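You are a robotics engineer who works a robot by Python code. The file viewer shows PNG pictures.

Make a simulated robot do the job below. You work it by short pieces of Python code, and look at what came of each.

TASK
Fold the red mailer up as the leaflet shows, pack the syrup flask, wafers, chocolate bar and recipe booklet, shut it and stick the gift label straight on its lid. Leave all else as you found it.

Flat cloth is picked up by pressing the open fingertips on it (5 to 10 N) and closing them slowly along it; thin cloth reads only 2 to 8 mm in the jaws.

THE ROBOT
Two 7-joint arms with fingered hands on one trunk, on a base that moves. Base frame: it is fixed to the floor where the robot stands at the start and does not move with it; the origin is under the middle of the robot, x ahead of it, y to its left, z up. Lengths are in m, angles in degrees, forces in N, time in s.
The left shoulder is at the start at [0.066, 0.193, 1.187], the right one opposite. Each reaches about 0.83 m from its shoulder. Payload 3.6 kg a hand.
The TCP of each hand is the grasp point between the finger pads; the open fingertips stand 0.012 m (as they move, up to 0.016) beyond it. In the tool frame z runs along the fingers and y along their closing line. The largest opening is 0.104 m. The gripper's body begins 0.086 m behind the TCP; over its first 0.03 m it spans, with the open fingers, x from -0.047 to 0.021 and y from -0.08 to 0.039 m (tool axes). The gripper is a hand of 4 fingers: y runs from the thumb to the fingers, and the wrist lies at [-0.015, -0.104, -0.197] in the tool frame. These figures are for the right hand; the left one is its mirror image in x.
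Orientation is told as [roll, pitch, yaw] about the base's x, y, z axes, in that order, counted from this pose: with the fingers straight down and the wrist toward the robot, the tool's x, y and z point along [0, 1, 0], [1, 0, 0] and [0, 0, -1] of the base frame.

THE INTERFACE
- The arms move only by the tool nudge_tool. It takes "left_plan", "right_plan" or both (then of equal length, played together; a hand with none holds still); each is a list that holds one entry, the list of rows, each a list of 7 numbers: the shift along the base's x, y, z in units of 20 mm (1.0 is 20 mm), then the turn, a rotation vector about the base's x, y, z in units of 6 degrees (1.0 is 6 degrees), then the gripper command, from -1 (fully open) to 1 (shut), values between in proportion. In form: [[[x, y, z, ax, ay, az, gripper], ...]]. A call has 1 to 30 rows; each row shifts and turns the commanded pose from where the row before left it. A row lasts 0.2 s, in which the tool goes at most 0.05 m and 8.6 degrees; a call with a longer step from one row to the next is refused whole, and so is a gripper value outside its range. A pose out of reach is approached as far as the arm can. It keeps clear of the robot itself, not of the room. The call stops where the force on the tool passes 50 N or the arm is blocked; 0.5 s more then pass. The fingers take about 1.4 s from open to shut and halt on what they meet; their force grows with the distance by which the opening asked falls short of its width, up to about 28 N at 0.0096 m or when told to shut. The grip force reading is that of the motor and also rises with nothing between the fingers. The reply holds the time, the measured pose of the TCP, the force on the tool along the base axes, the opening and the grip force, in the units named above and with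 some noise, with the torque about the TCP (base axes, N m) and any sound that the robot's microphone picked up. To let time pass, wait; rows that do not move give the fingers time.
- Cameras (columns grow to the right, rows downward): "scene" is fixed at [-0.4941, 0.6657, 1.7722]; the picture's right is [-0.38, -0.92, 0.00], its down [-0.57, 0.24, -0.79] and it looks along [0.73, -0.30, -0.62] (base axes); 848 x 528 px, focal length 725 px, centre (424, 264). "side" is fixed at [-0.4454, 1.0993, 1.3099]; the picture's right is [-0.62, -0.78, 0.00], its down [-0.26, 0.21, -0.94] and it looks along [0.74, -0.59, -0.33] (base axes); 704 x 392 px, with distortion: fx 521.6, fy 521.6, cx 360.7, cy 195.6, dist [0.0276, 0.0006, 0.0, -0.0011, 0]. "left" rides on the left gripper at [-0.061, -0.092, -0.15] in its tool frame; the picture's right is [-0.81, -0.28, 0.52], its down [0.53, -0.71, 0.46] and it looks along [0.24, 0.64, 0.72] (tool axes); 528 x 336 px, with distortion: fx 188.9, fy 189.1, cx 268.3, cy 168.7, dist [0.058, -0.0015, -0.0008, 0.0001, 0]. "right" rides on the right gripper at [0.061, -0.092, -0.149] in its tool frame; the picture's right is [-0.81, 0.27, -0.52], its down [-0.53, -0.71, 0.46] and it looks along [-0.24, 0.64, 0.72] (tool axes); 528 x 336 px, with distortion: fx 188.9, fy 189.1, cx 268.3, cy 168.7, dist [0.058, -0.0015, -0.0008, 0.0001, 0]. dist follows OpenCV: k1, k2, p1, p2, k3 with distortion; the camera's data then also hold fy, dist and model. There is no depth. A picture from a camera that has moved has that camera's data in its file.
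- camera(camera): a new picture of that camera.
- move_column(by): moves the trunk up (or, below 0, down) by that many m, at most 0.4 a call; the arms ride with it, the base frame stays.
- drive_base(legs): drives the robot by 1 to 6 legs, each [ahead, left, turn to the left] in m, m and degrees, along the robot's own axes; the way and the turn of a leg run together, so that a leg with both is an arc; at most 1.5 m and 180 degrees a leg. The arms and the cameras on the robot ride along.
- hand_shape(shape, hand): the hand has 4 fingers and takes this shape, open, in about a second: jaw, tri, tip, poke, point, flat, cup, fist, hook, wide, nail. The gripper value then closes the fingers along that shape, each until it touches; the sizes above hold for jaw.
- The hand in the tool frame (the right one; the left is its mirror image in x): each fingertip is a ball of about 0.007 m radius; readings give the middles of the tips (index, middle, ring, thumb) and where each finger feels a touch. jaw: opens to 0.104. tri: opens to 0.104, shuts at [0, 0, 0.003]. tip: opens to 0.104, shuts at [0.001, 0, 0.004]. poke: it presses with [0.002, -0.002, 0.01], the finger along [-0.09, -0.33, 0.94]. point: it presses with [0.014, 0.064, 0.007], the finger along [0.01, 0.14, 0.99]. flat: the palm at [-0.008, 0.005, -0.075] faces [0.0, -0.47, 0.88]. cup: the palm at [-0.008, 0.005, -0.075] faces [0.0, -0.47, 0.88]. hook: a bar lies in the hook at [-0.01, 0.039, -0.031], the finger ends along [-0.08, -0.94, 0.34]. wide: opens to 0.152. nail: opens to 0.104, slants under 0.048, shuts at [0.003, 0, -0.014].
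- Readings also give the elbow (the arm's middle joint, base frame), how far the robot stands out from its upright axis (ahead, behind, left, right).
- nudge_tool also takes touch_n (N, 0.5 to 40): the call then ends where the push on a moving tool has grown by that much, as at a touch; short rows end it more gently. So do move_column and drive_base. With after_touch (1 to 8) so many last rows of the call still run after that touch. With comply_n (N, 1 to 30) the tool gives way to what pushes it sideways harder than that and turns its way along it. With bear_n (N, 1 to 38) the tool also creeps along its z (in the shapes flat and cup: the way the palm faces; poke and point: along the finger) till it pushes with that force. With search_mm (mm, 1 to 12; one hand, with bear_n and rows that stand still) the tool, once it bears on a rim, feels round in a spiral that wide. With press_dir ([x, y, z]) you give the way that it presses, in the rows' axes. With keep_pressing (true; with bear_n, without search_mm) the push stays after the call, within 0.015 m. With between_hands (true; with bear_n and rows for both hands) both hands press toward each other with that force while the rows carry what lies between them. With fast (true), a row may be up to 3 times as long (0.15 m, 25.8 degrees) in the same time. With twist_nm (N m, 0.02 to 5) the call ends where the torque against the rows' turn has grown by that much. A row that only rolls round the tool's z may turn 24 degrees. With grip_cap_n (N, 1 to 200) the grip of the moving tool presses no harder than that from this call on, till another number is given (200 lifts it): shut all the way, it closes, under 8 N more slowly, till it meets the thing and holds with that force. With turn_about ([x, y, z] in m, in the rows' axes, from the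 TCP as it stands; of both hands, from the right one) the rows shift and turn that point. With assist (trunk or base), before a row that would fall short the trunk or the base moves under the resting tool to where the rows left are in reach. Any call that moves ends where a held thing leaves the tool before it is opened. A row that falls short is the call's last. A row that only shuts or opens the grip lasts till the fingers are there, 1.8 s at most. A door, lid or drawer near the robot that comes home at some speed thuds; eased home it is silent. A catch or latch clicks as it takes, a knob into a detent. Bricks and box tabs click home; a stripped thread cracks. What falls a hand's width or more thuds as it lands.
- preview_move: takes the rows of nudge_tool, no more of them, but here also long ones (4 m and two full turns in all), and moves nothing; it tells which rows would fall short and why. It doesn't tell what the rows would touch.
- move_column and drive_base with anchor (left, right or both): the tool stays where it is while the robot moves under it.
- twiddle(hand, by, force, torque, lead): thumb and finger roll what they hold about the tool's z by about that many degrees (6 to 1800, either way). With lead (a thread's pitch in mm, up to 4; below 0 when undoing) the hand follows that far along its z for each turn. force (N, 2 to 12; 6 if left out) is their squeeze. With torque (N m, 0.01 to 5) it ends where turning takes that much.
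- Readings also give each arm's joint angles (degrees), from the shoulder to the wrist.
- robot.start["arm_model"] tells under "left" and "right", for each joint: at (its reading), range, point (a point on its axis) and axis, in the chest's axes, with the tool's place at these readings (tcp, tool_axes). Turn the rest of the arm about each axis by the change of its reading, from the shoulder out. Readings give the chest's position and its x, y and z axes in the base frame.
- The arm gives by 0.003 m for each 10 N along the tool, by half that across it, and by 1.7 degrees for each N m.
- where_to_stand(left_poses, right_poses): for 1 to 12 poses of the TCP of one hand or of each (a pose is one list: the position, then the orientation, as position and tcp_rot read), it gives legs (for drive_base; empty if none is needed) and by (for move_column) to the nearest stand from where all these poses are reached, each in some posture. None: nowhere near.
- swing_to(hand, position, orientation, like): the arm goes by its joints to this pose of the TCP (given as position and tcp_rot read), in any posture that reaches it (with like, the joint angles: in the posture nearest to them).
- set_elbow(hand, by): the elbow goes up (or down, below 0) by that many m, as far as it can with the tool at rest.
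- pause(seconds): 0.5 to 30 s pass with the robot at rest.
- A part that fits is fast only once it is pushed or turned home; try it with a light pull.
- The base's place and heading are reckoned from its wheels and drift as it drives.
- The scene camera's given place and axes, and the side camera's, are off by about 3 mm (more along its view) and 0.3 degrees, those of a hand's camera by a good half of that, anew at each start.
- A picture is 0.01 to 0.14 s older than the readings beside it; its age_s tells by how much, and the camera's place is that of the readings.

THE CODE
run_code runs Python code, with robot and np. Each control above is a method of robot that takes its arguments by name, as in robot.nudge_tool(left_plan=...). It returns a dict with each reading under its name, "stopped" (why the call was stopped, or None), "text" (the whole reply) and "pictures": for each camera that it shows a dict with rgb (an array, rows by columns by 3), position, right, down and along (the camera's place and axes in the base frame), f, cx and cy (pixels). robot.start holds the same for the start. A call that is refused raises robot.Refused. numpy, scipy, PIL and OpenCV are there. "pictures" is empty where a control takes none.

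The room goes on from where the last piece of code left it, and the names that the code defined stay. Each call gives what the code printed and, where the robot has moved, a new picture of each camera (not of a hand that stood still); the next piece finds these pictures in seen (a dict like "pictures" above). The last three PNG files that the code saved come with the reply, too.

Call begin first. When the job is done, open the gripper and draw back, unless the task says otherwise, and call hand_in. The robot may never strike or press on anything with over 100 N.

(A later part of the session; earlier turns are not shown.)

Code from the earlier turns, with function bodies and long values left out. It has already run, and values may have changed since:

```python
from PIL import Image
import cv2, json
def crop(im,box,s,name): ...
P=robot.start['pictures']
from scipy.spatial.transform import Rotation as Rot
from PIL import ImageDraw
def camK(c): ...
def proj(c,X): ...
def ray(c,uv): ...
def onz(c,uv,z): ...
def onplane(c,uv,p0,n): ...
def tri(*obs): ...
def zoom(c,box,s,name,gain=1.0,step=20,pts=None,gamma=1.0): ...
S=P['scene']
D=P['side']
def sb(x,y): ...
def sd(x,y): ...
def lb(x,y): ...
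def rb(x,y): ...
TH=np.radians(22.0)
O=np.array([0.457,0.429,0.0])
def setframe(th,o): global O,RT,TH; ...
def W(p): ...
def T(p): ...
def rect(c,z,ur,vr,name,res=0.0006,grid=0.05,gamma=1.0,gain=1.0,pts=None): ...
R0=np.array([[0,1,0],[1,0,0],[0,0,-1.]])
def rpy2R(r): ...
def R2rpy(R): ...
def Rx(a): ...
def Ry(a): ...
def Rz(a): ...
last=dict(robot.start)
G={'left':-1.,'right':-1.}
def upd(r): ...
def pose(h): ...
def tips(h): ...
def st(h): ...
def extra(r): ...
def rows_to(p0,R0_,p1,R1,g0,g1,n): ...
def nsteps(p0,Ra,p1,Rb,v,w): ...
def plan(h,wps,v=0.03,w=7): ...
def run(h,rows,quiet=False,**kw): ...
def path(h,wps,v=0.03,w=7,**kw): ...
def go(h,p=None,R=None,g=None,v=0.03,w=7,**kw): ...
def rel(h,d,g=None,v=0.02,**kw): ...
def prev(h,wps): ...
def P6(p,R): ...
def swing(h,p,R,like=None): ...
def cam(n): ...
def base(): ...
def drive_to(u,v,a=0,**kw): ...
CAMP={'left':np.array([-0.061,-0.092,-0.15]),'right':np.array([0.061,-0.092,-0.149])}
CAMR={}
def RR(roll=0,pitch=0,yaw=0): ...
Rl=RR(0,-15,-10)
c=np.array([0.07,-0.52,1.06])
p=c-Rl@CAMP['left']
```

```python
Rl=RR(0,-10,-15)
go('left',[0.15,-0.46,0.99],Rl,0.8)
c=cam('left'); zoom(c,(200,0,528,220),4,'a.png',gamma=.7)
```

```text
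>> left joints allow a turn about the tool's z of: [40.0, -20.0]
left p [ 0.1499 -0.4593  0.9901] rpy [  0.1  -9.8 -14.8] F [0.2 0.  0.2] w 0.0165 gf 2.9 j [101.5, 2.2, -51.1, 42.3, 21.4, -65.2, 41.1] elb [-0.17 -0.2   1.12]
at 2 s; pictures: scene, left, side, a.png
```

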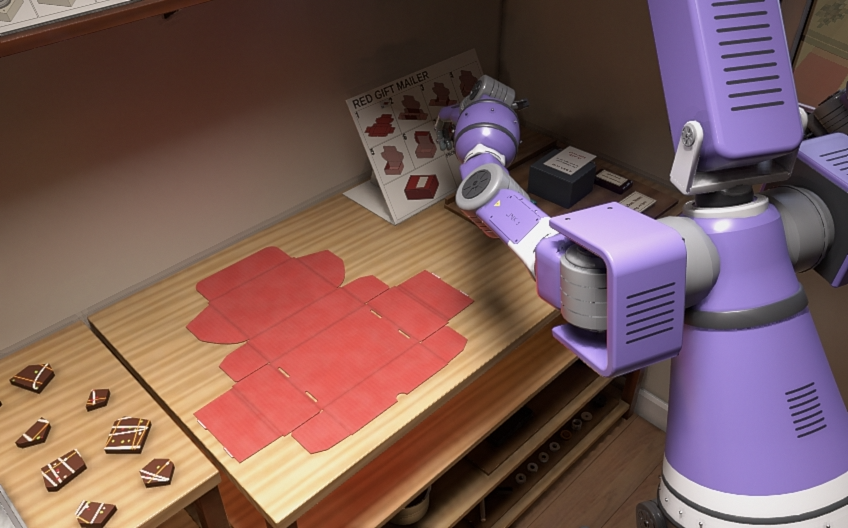

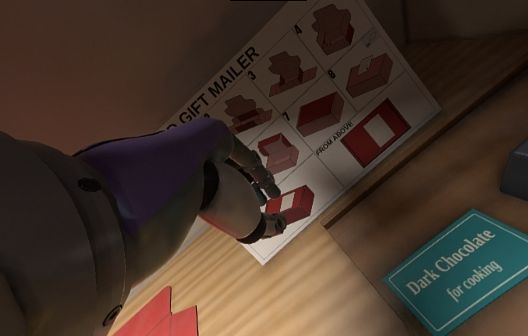

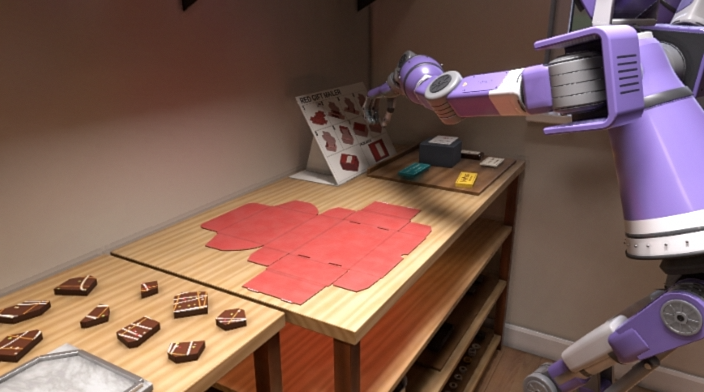

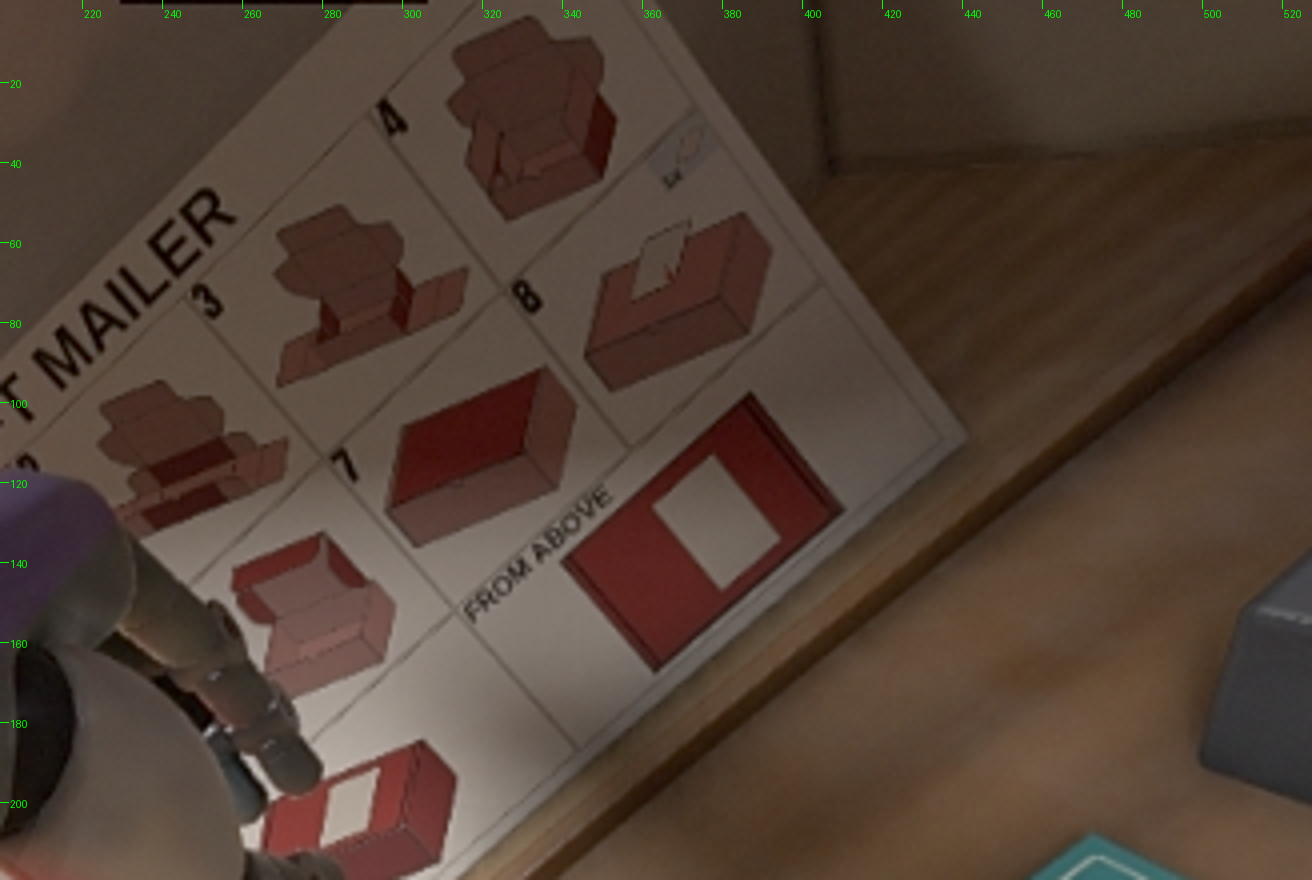

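```python
c1=c
go('left',[0.21,-0.30,0.97],RR(0,-10,-5),0.8)
c2=cam('left')
TLf=T([0.9514,0.251,1.0614]);TRf=T([1.1157,-0.1441,1.0565]);BLf=T([0.8095,0.1953,0.8006]); print(TLf,TRf,BLf)
def rectp(c,o,ex,ey,w,h,res,gamma=.6):
    X,Y=np.meshgrid(np.arange(0,w,res),np.arange(0,h,res)); Q=W(np.array(o)+X.ravel()[:,None]*ex+Y.ravel()[:,None]*ey)
    q=np.nan_to_num(proj(c,Q),nan=-10).astype(np.float32).reshape(X.shape+(2,))
    im=cv2.remap(c['rgb'],q[...,0],q[...,1],cv2.INTER_CUBIC); return (255*(im/255.)**gamma).astype(np.uint8)
ex=np.array([0,-1.,0]); ey=BLf-TLf; ey[1]=0; ey/=np.linalg.norm(ey)
Image.fromarray(rectp(c1,TLf-ex*.01,ex,ey,.45,.31,.00033)).save('a.png')
Image.fromarray(rectp(c2,TLf-ex*.01,ex,ey,.45,.31,.00033)).save('b.png')
```

```text
>> left joints allow a turn about the tool's z of: [50.0, -40.0]
left p [ 0.2096 -0.3002  0.9698] rpy [ -0.2 -10.2  -5.4] F [ 0.7  0.5 -0.2] w 0.0092 gf 0.0 j [95.5, 20.6, -47.0, 53.2, 23.4, -65.5, 39.9] elb [-0.15 -0.1   1.1 ]
[ 0.3917 -0.3502  1.0614] [ 0.396  -0.7781  1.0565] [ 0.2393 -0.3487  0.8006]
at 4 s; pictures: scene, left, side, a.png, b.png
```

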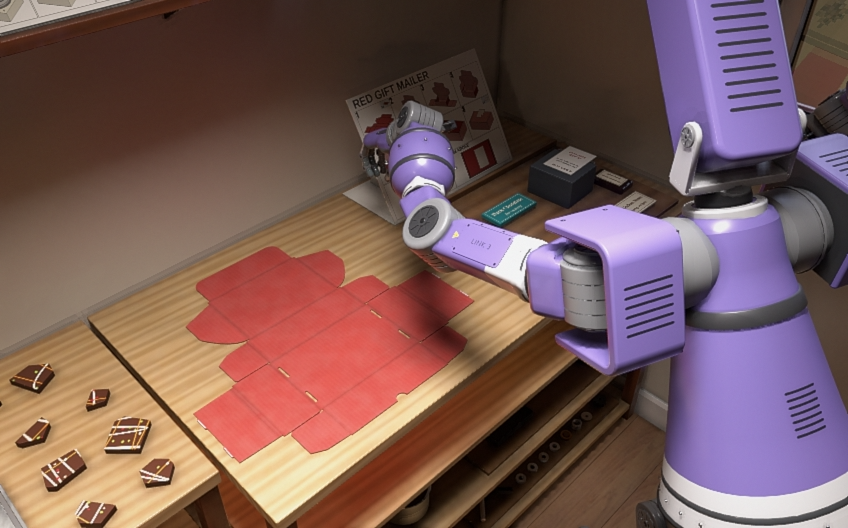

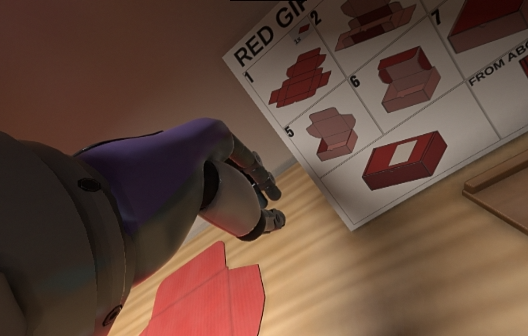

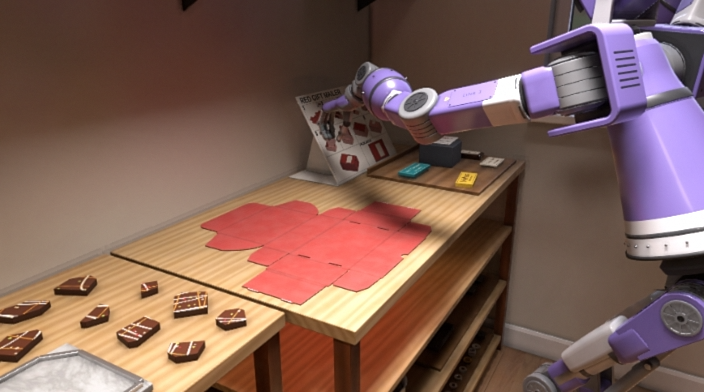

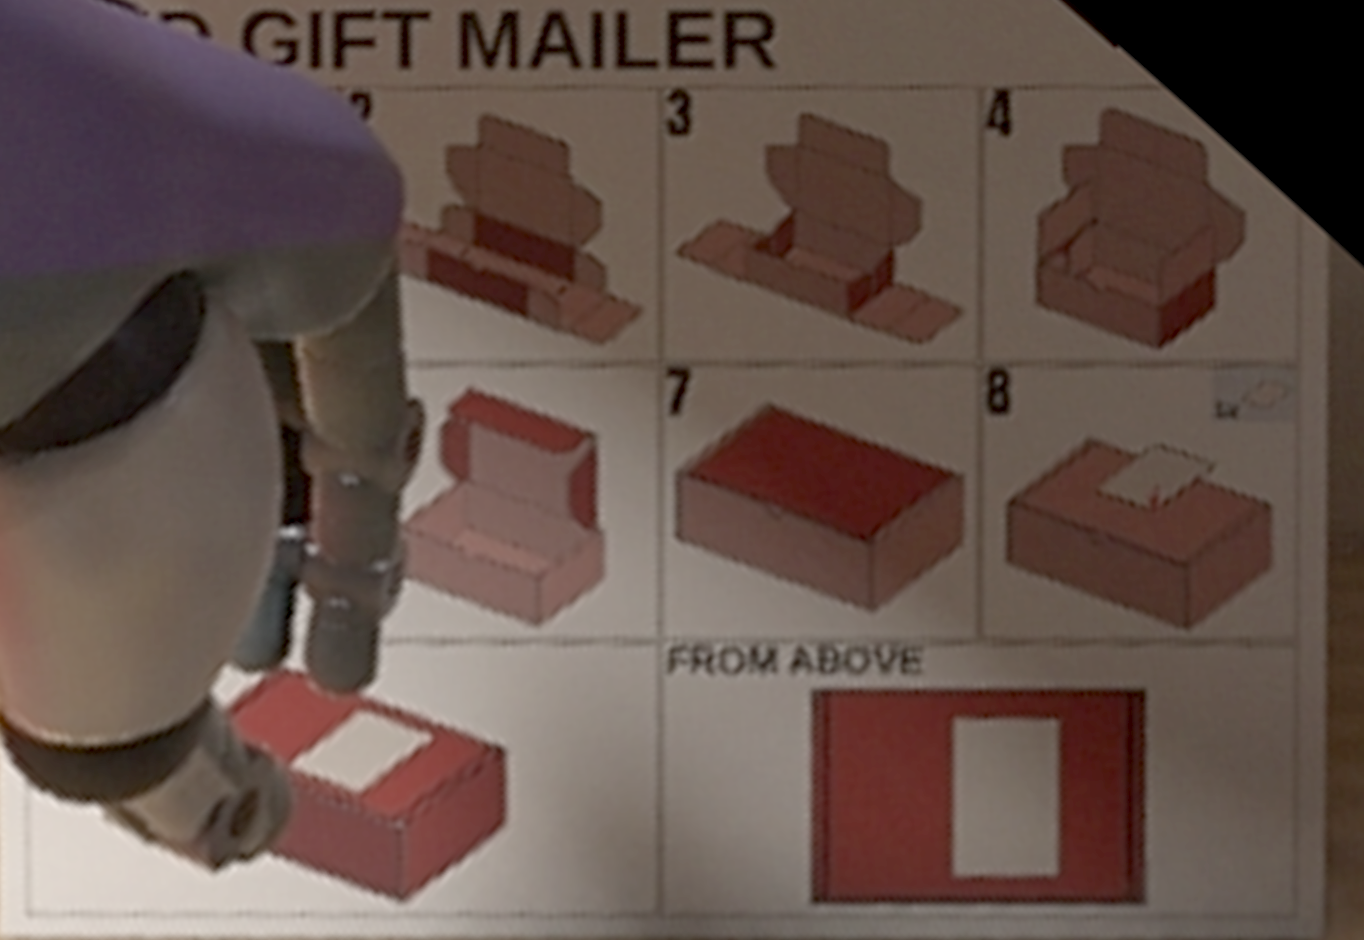

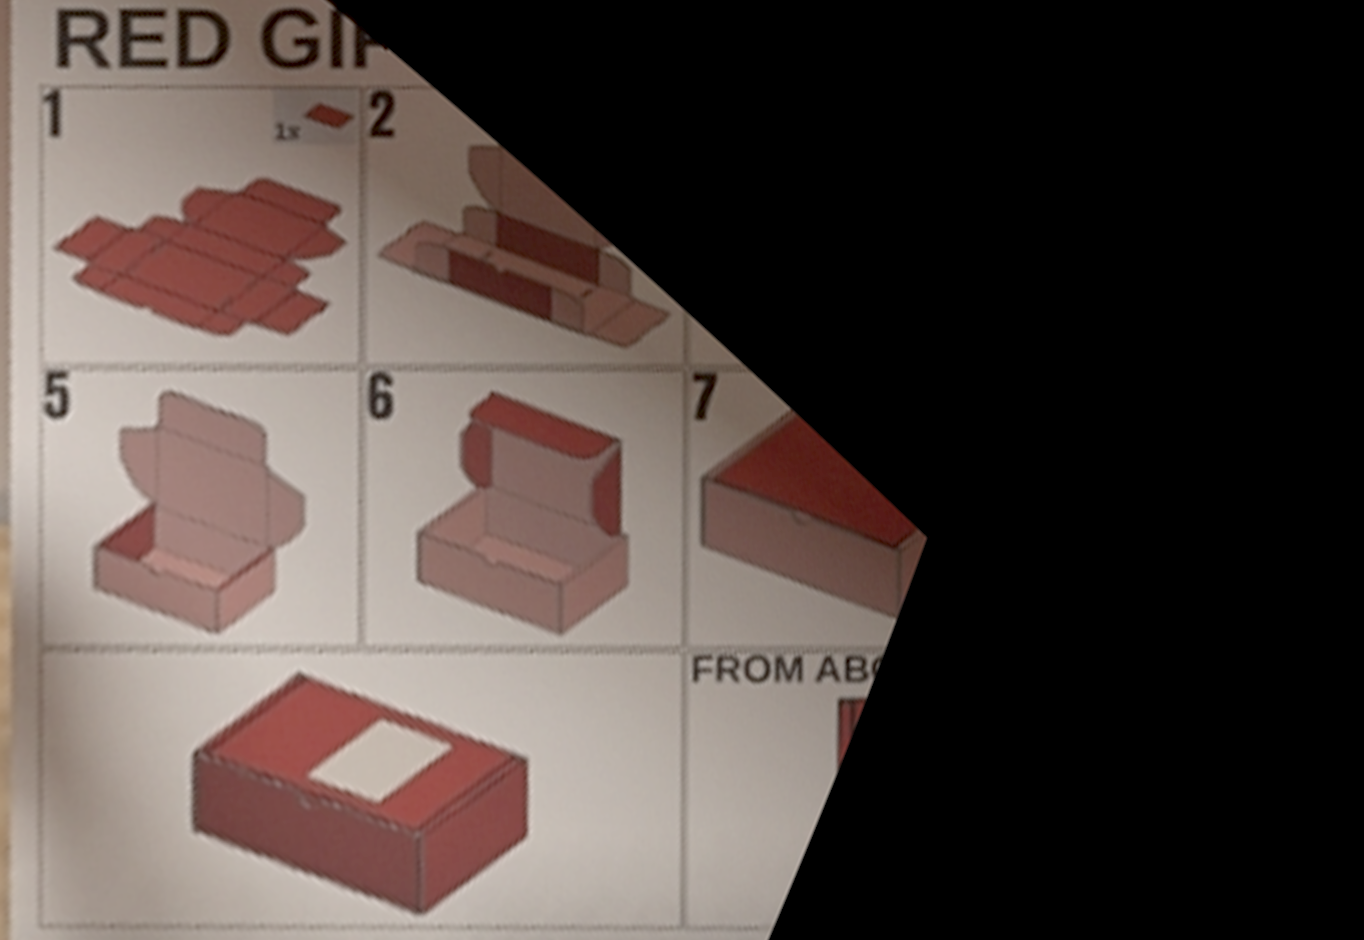

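```python
from scipy.optimize import least_squares
AM=robot.start['arm_model']
def fk(h,q,chest=None):
    m=AM[h]; R=np.eye(3); t=np.zeros(3); pts=[]
    for i in range(7):
        a=np.array(m['axis'][i]);a=a/np.linalg.norm(a);p=np.array(m['point'][i]); pts.append(R@p+t)
        Ri=Rot.from_rotvec(a*np.radians(q[i]-m['at'][i])).as_matrix(); t=t+R@(p-Ri@p); R=R@Ri
    p=R@np.array(m['tcp'])+t; Rt=R@np.array(m['tool_axes']).T
    cp,cR=chest if chest is not None else (T(last['chest position']),RT.T@np.array(last['chest axes']).T)
    return cp+cR@p,cR@Rt,cp+np.array(pts)@cR.T
def ik(h,p,R,q0=None,chest=None,n=1,reg=0.0005,seed=0):
    rg=np.array(AM[h]['range']); lo,hi=rg[:,0]+3,rg[:,1]-3; mid=(lo+hi)/2; out=[]; rng=np.random.default_rng(seed)
    for k in range(n):
        s=np.clip(np.array(q0 if q0 is not None else last[h+'_joint angles'],float),lo+.1,hi-.1) if k==0 else lo+(hi-lo)*(0.1+0.8*rng.random(7))
        def f(q):
            a,b,_=fk(h,q,chest); return np.r_[(a-p)*10,Rot.from_matrix(b@R.T).as_rotvec(),reg*20*((q-mid)/((hi-lo)/2))**3]
        r=least_squares(f,s,bounds=(lo,hi),max_nfev=60,x_scale=30); e=np.linalg.norm(r.fun[:6])
        out.append((e,r.x,np.min(np.minimum(r.x-lo,hi-r.x))+3,fk(h,r.x,chest)[2][3]))
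    return out
print(fk('left',last['left_joint angles'])[:2],pose('left'))
print(last['chest position'],last['chest axes'],last['trunk travel left (down, up)'])
ch=(np.array([-0.56+0.05,0,1.195]),np.array(robot.start['chest axes']).T)
for h,p,R in [('right',[-0.1,-0.2,0.95],RR(0,0,20)),('right',[0,-0.07,0.81],RR(0,0,90)),('right',[0,-0.07,0.81],RR(0,0,0)),('right',[0.2,-0.07,0.81],RR(0,0,90))]:
    print(h,p)
    for e,q,m,el in sorted(ik(h,np.array(p),R,chest=ch,n=10),key=lambda t:t[0])[:8]: print('  %.4f'%e,q.round(0),round(m),el.round(2))
```

```text
(array([ 0.2102, -0.2989,  0.9702]), array([[ 0.0953,  0.9797,  0.1764],
       [ 0.9954, -0.0933, -0.0195],
       [-0.0027,  0.1775, -0.9841]])) (array([ 0.2096, -0.3002,  0.9698]), array([[ 0.0947,  0.9798,  0.176 ],
       [ 0.9955, -0.0926, -0.0201],
       [-0.0034,  0.1771, -0.9842]]))
[0.0483, 0.0009, 1.1948] [[0.8936, -0.0001, -0.4489], [0.0001, 1.0, 0.0], [0.4489, 0.0, 0.8936]] [-0.419, 0.117]
right [-0.1, -0.2, 0.95]
  0.0001 [-25. 118.  36. 130.  56. -41.  62.] 14 [-0.35 -0.46  1.27]
  0.0001 [ 88.  70. -66. 130.  57. -65.  42.] 14 [-0.37 -0.48  1.13]
  0.0001 [ 101.   72.  -81.  130. -123.   61. -135.] 14 [-0.37 -0.48  1.16]
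  0.0001 [ 101.   72.  -81.  130. -123.   61. -135.] 14 [-0.37 -0.48  1.16]
  0.0001 [ 100.   71.  -80.  130. -123.   61. -135.] 14 [-0.37 -0.48  1.16]
  0.0001 [  84.   70.  -62.  130. -123.   66. -139.] 14 [-0.37 -0.48  1.13]
  0.0002 [  64.   62.  -37.  130. -125.   76. -146.] 14 [-0.38 -0.46  1.07]
  0.0003 [-21. 121.  30. 130.  54. -37.  66.] 14 [-0.35 -0.45  1.29]
right [0, -0.07, 0.81]
  0.0000 [ 93.  29. -81.  65. -74.  60. 113.] 52 [-0.23 -0.32  1.07]
  0.0002 [ 87.  28. -71.  65. -82.  65. 115.] 50 [-0.24 -0.31  1.05]
  0.0002 [ 94.  29. -83.  65. -72.  58. 113.] 52 [-0.23 -0.32  1.08]
  0.0346 [121. -20. 144.  62.  89.  72.  46.] 3 [-0.19 -0.1   1.18]
  0.0348 [ 121.  -20.  144.   62.  -91.  -72. -134.] 3 [-0.19 -0.1   1.18]
  0.2308 [ 121.   24. -144.   73. -161.  -32. -123.] 3 [-0.2  -0.3   1.19]
  0.2308 [ 121.   24. -144.   73. -161.  -32. -123.] 3 [-0.2  -0.3   1.19]
  0.2308 [ 121.   24. -144.   73. -161.  -32. -123.] 3 [-0.2  -0.3   1.19]
right [0, -0.07, 0.81]
  0.0001 [ 84.  32. -79.  97.  27. -72.  71.] 43 [-0.25 -0.33  1.04]
  0.0001 [ 102.   31. -103.   97. -145.   63.  -94.] 19 [-0.22 -0.33  1.11]
  0.0001 [ 102.   31. -103.   97. -145.   63.  -94.] 19 [-0.22 -0.33  1.11]
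  0.0001 [ 102.   31. -103.   97. -145.   63.  -94.] 19 [-0.22 -0.33  1.11]
  0.0005 [  83.   31.  -79.   97. -153.   72. -110.] 11 [-0.25 -0.33  1.04]
  0.0006 [  81.   31.  -76.   97. -154.   73. -112.] 10 [-0.26 -0.33  1.03]
  0.2875 [-63. 144.  55. 102.  31. -40. 102.] 3 [-0.23 -0.36  1.17]
  0.2875 [-63. 144.  55. 102.  31. -40. 102.] 3 [-0.23 -0.36  1.17]
right [0.2, -0.07, 0.81]
  0.5676 [ 100.   -8.  102.   11.  -57.  -50. -111.] 9 [-0.19 -0.17  1.09]
  0.5677 [  95.   -0.  -36.   11. -108.   48.   83.] 9 [-0.19 -0.17  1.09]
  0.5677 [ 101.    2. -109.   11.  -34.   42.   80.] 9 [-0.19 -0.17  1.09]
  0.5891 [ 103.    3. -144.   14. -161.  -40. -116.] 3 [-0.19 -0.19  1.09]
  0.5891 [ 103.    3. -144.   14. -161.  -40. -116.] 3 [-0.19 -0.19  1.09]
  0.5891 [ 103.    3. -144.   14. -161.  -40. -116.] 3 [-0.19 -0.19  1.09]
  0.5891 [ 103.    3. -144.   14. -161.  -40. -116.] 3 [-0.19 -0.19  1.09]
  0.5891 [ 103.    3. -144.   14. -161.  -40. -116.] 3 [-0.19 -0.19  1.09]
at 4 s; pictures: none, as the robot has not moved
```

```python
go('left',T([0.45,0.25,1.03]),RT.T@RR(0,0,-10),-1)
drive_to(-0.56,-0.03,0)
st('left');st('right');print(last['stands out'])
```

```text
>> left joints allow a turn about the tool's z of: [210.0, -140.0]
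left p [-0.0742 -0.1645  1.0306] rpy [ -0.1  -0.3 -31.7] F [1.1 0.2 0.9] w 0.0959 gf 0.0 j [69.1, 68.7, -26.8, 131.8, 64.7, -85.5, 40.2] elb [-0.25  0.15  1.12]
(array([-0.5634, -0.0307]), np.float64(0.10000000000000142))
left p [-0.1128  0.22    1.0299] rpy [-0.3 -0.2 -9.5] F [-0.3  0.1  0. ] w 0.0979 gf 0.1 j [69.1, 68.7, -26.7, 131.6, 64.9, -85.3, 40.1] elb [-0.39  0.45  1.11]
right p [-0.1943 -0.4278  1.0152] rpy [0.  0.2 0.1] F [ 0.3 -0.4  0. ] w 0.1036 gf 0.0 j [29.7, 144.8, -41.0, 132.5, 20.7, 0.3, 107.4] elb [-0.49 -0.42  1.43]
[0.528, 0.26, 0.555, 0.485]
at 10 s; pictures: scene, right, left, side
```

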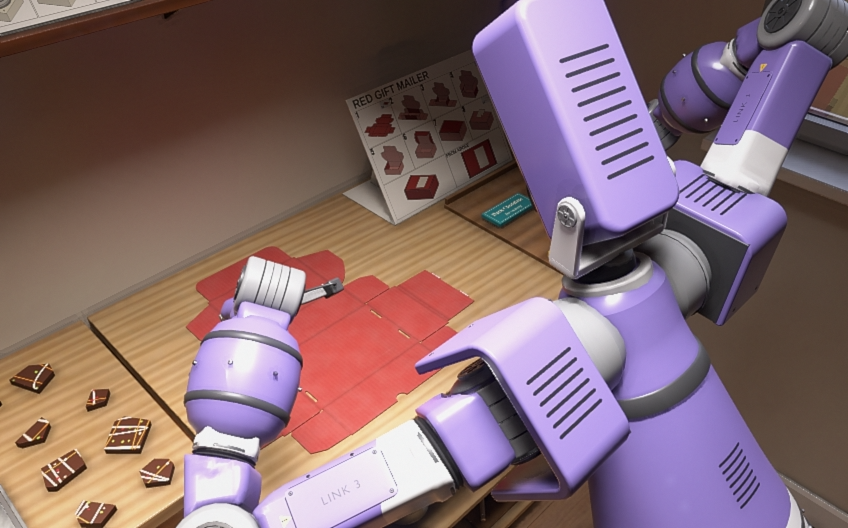

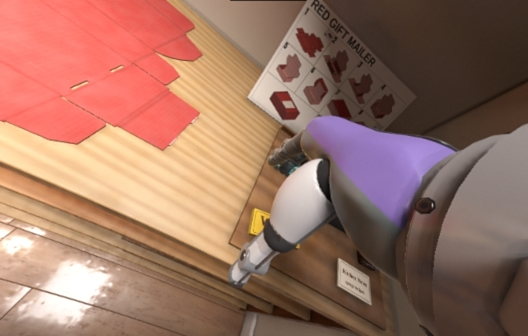

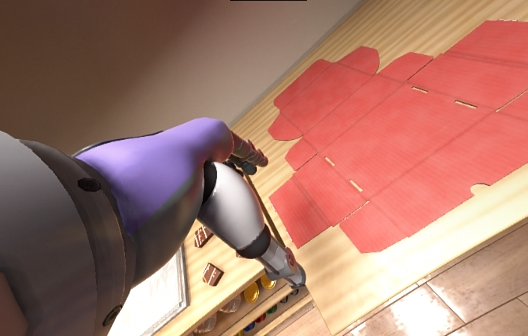

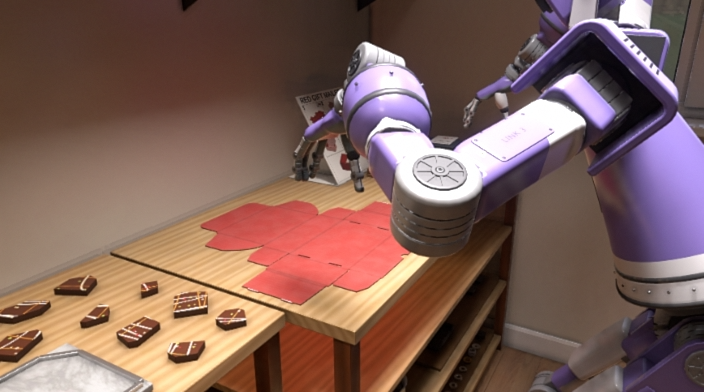

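```python
a=rect(seen['left'],0.80,(-0.25,0.40),(-0.33,0.33),None,res=0.0008)
b=rect(seen['right'],0.80,(-0.25,0.40),(-0.33,0.33),None,res=0.0008)
def side_by(ims,name):
    w=sum(i.width for i in ims);h=max(i.height for i in ims);I=Image.new('RGB',(w,h));x=0
    for i in ims: I.paste(i,(x,0));x+=i.width
    I.save(name)
side_by([a,b],'a.png')
for e,q,m,el in sorted(ik('right',np.array([-0.03,-0.2,0.98]),RR(0,0,0),n=10),key=lambda t:t[0])[:8]: print('  %.4f'%e,q.round(0),round(m),el.round(2))
swing('right',[-0.03,-0.2,0.98],RR(0,0,0),like=[88,60,-66,120,50,-65,45])
```

```text
0.0000 [108.  54. -81. 118.  53. -78.  66.] 26 [-0.29 -0.46  1.16]
  0.0001 [ 115.   54.  -90.  118. -125.   74. -111.] 26 [-0.29 -0.46  1.18]
  0.0001 [ 115.   54.  -90.  118. -125.   74. -111.] 26 [-0.29 -0.46  1.18]
  0.0001 [-36. 131.  54. 118.  60. -57.  81.] 16 [-0.29 -0.44  1.27]
  0.0001 [ 114.   54.  -89.  118. -126.   74. -112.] 26 [-0.29 -0.46  1.18]
  0.0001 [ -35.  132.   53.  118. -119.   56.  -99.] 15 [-0.29 -0.44  1.28]
  0.0001 [-36. 132.  54. 118.  60. -57.  81.] 15 [-0.29 -0.44  1.28]
  0.0002 [  85.   48.  -53.  118. -135.   90. -125.] 25 [-0.29 -0.44  1.08]
right p [-0.0288 -0.2006  0.979 ] rpy [0.1 0.1 0. ] F [-0.1  0.2 -0.1] w 0.1039 gf 0.1 j [93.3, 50.9, -63.0, 117.4, 48.7, -85.5, 59.2] elb [-0.29 -0.45  1.11]
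at 13 s; pictures: scene, right, side, a.png
```

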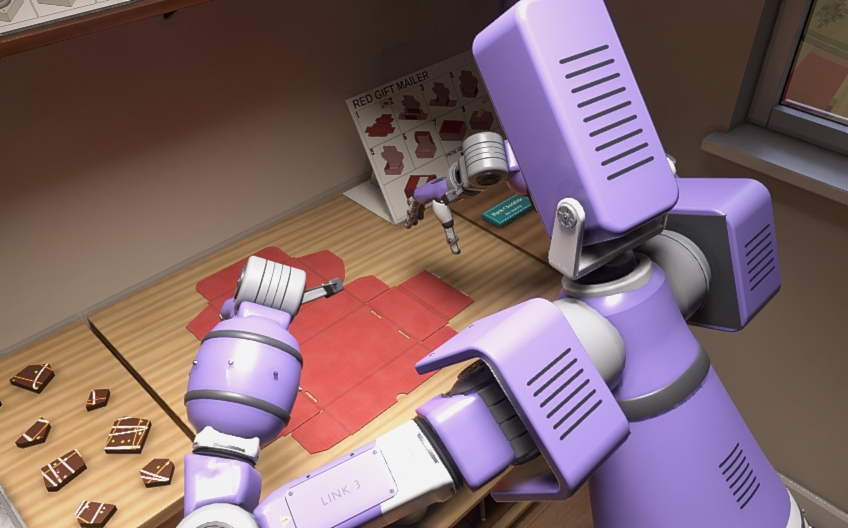

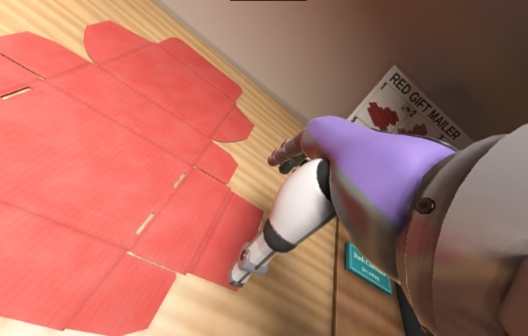

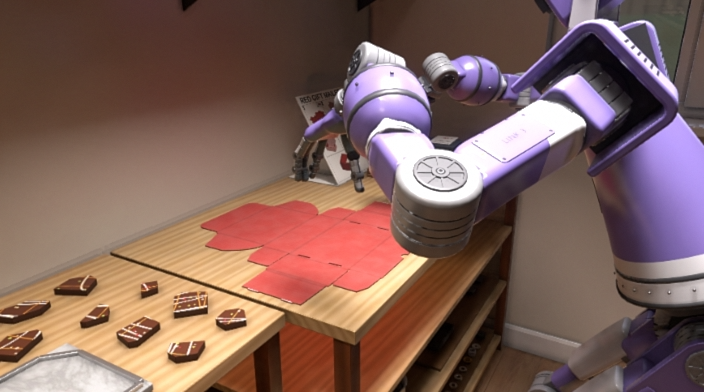

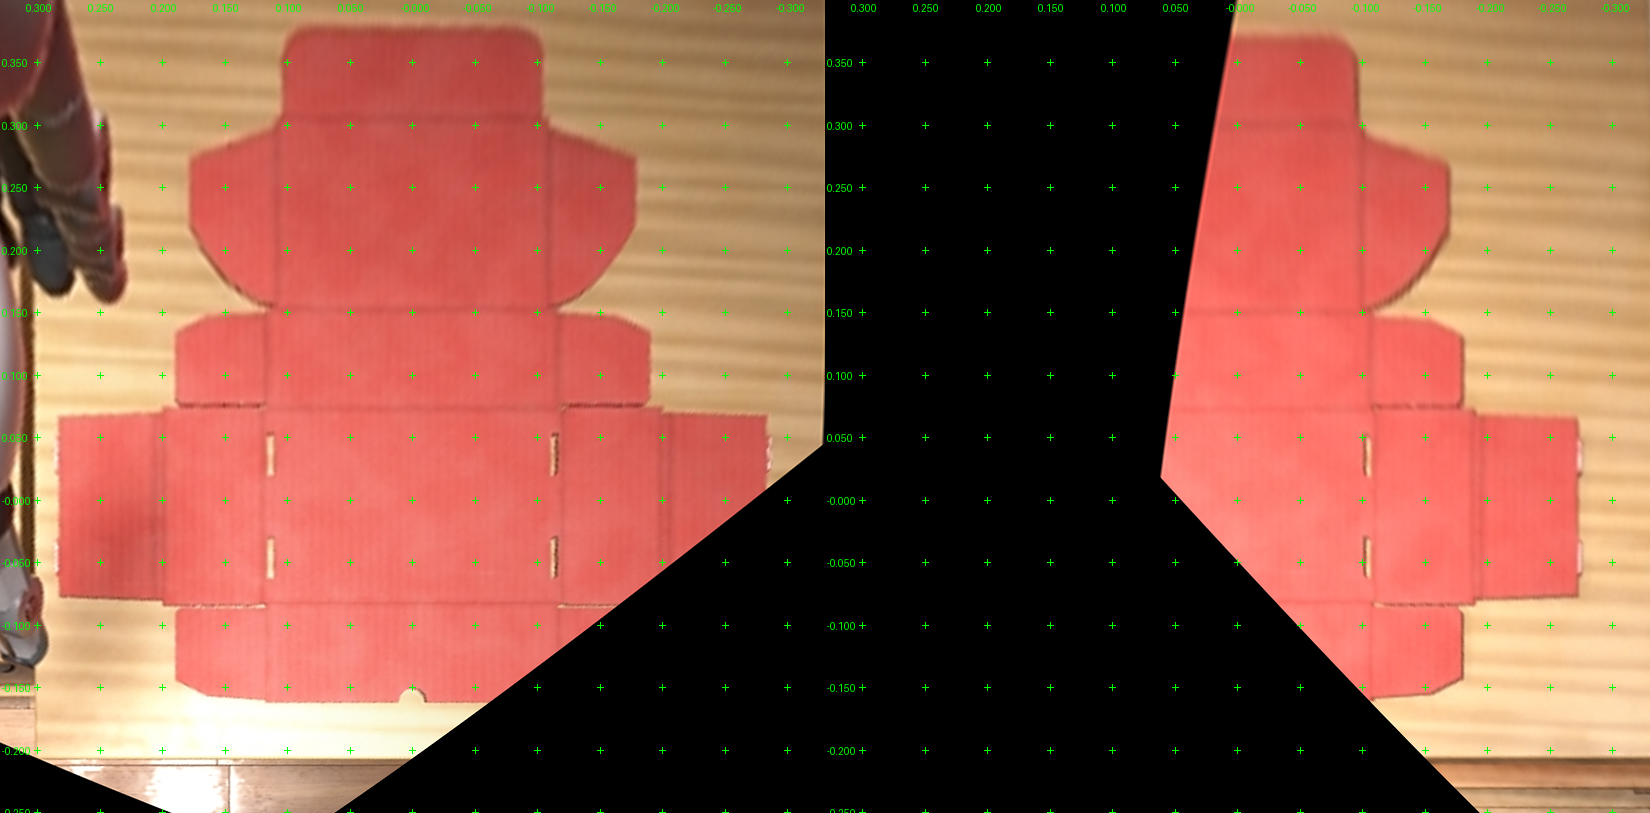

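```python
Rl=RR(0,-40,-40); c=np.array([-0.07,-0.02,1.06]); p=c-Rl@CAMP['left']; print(p)
print(ik('left',p,Rl))
go('left',[0.0,0.12,1.05],RR(0,-20,-25))
go('left',p,Rl,0.8)
def shape(h,s):
    r=upd(robot.hand_shape(shape=s,hand=h)); G[h]=-1.; extra(r); print(s,last[h+'_fingertips'],last[h+'_grip_width']); return r
def grip(h,g,n=1,**kw): return run(h,[[0,0,0,0,0,0,float(g)]]*n,**kw)
shape('right','nail'); grip('right',0.4); print(last['right_fingertips'])
```

```text
[ 0.0971 -0.0805  1.0042]
[(np.float64(3.508554505280103e-05), array([ 84.6353,  26.2603, -61.0706,  89.9994,  32.7419, -28.0683,  28.353 ]), np.float64(49.260299314463026), array([-0.2427,  0.2767,  1.0431]))]
  >> left joints allow a turn about the tool's z of: [190.0, -130.0]
left p [0.0007 0.1199 1.0489] rpy [ -0.  -19.9 -24.8] F [ 0.8 -0.3  0.2] w 0.0979 gf 0.0 j [74.6, 48.5, -33.5, 118.9, 50.3, -69.1, 25.3] elb [-0.32  0.39  1.06]
  >> left joints allow a turn about the tool's z of: [20.0, -190.0]
left p [ 0.0963 -0.0816  1.0075] rpy [ -0.2 -40.3 -39.9] F [0.2 0.  0.5] w 0.0133 gf 0.0 j [75.3, 19.8, -46.2, 90.1, 37.1, -34.5, 10.9] elb [-0.26  0.25  1.  ]
nail [[-0.0001, 0.0581, 0.0032], [-0.0085, -0.0036, -0.0431], [-0.0244, -0.0071, -0.052], [-0.0002, -0.0588, 0.0015]] 0.0988
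  >> left_mean force: [0.06, -0.1, 0.04]
  >> right_mean force: [-0.04, 0.01, 0.1]
  >> right joints allow a turn about the tool's z of: [140.0, -210.0]
right p [-0.0306 -0.1998  0.9798] rpy [0.1 0.1 0. ] F [-0.2 -0.1  0.5] w 0.0315 gf 0.0 j [93.1, 51.0, -63.0, 117.4, 48.6, -85.3, 59.3] elb [-0.29 -0.45  1.11]
[[0.0016, 0.0215, -0.014], [-0.0096, -0.0033, -0.0476], [-0.0251, -0.0072, -0.055], [0.0025, -0.0238, -0.0146]]
at 20 s; pictures: scene, right, left, side
```

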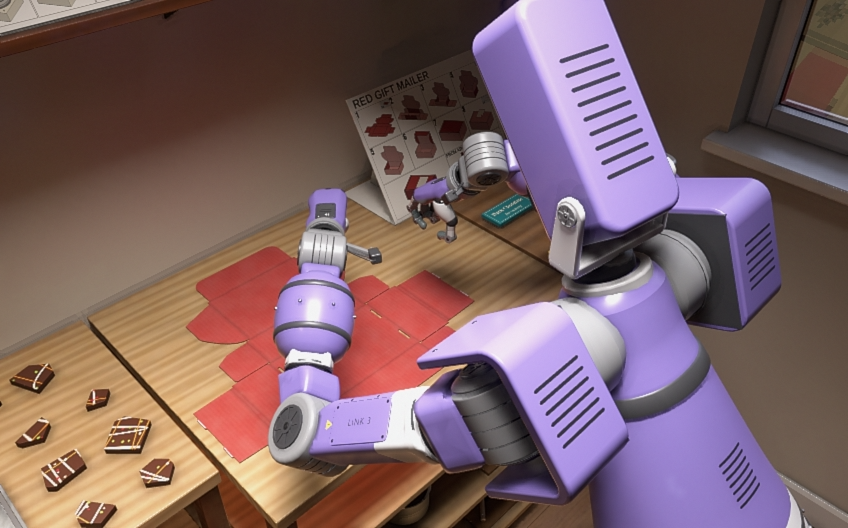

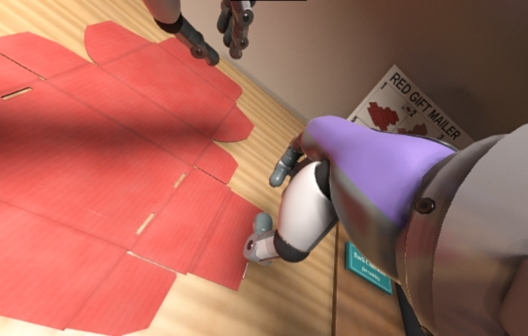

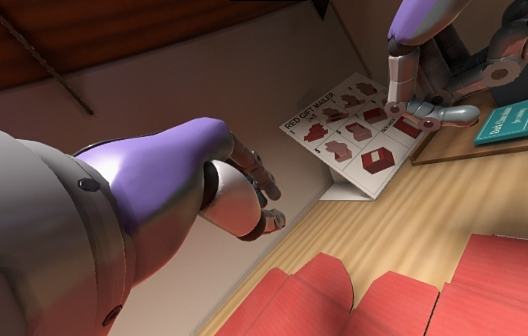

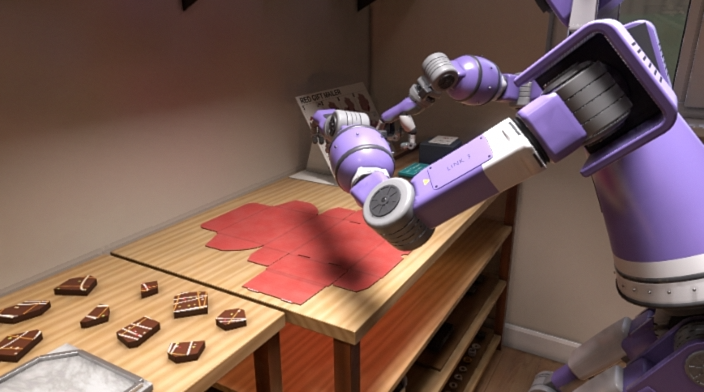

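```python
go('right',[0.0,-0.24,0.91],RR(0,0,0))
def toolview(c,h,x=0.0,yr=(-0.16,0.10),zr=(-0.17,0.03),res=0.0005):
    p,R=pose(h); Y,Z=np.meshgrid(np.arange(yr[1],yr[0],-res),np.arange(zr[0],zr[1],res))
    Q=W(p+np.stack([np.full(Y.size,x),Y.ravel(),Z.ravel()],1)@R.T)
    q=np.nan_to_num(proj(c,Q),nan=-10).astype(np.float32).reshape(Y.shape+(2,))
    im=cv2.remap(c['rgb'],q[...,0],q[...,1],cv2.INTER_CUBIC); I=Image.fromarray((255*(im/255.)**.6).astype(np.uint8)); Dr=ImageDraw.Draw(I)
    for y in np.arange(-0.16,0.14,0.02):
        Dr.text(((yr[1]-y)/res-8,2),'%d'%round(y*1000),fill=(0,255,0))
        for z in np.arange(-0.2,0.04,0.02):
            a,b=(yr[1]-y)/res,(z-zr[0])/res; Dr.line([a-2,b,a+2,b],fill=(0,255,0));Dr.line([a,b-2,a,b+2],fill=(0,255,0)); Dr.text((0,b-5),'%d'%round(z*1000),fill=(0,255,0))
    for t in last[h+'_fingertips']:
        a,b=(yr[1]-t[1])/res,(t[2]-zr[0])/res; Dr.ellipse([a-3,b-3,a+3,b+3],outline=(255,255,0))
    return I
ims=[toolview(cam('left'),'right')]
for s,g in [('nail',1),('jaw',-1),('jaw',1),('poke',None),('point',None)]:
    shape('right',s)
    if g is not None: grip('right',g,quiet=True); print(last['right_fingertips'])
    ims.append(toolview(cam('left'),'right'))
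def gridim(ims,n,name):
    w,h=ims[0].size; I=Image.new('RGB',(w*n,h*((len(ims)+n-1)//n)))
    for i,im in enumerate(ims): I.paste(im,((i%n)*w,(i//n)*h))
    I.save(name)
gridim(ims,3,'a.png')
```

```text
>> right joints allow a turn about the tool's z of: [150.0, -150.0]
right p [ 0.0005 -0.2416  0.9102] rpy [0.1 0.2 0.1] F [ 0.9 -0.   0.6] w 0.0313 gf 0.0 j [85.5, 53.1, -64.5, 107.6, 44.1, -71.7, 53.0] elb [-0.31 -0.46  1.09]
nail [[-0.0003, 0.0536, 0.0046], [-0.0096, -0.0033, -0.0476], [-0.0251, -0.0072, -0.055], [0.0017, -0.0562, 0.0022]] 0.0901
  >> left_mean force: [0.1, 0.07, 0.14]
  >> right_mean force: [0.0, -0.05, -0.04]
  >> right joints allow a turn about the tool's z of: [150.0, -150.0]
[[0.0041, 0.0043, -0.013], [-0.0089, -0.0039, -0.0475], [-0.0251, -0.0072, -0.055], [0.0036, -0.0086, -0.014]]
jaw [[0.0053, 0.0529, 0.0038], [-0.011, 0.0504, 0.0055], [-0.0277, 0.055, 0.0003], [0.0013, -0.0565, 0.0035]] 0.0937
  >> left_mean force: [-0.13, -0.41, 0.04]
  >> right_mean force: [-0.12, -0.51, -0.1]
  >> right joints allow a turn about the tool's z of: [150.0, -150.0]
[[0.0064, 0.0545, 0.0042], [-0.0119, 0.0591, 0.0047], [-0.0281, 0.0603, -0.0006], [-0.0004, -0.0595, 0.0017]]
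jaw [[0.0064, 0.0545, 0.0042], [-0.0119, 0.0591, 0.0047], [-0.0281, 0.0603, -0.0006], [-0.0004, -0.0595, 0.0017]] 0.0958
  >> left_mean force: [-0.09, 0.0, 0.0]
  >> right_mean force: [-0.13, 0.02, 0.01]
  >> right joints allow a turn about the tool's z of: [150.0, -150.0]
[[0.0063, 0.0434, 0.0033], [-0.0116, 0.0042, 0.0034], [-0.0284, 0.0045, 0.0004], [-0.0001, -0.0046, 0.0028]]
poke [[0.0021, 0.0028, 0.0039], [-0.0078, -0.0023, -0.0453], [-0.0252, -0.0067, -0.0534], [0.0123, 0.0015, -0.0379]] 0.0
point [[0.0124, 0.0604, 0.0023], [-0.0099, -0.0069, -0.055], [-0.0253, -0.0113, -0.0561], [0.0191, 0.0332, -0.0269]] 0.0
at 38 s; pictures: scene, right, side, a.png
```

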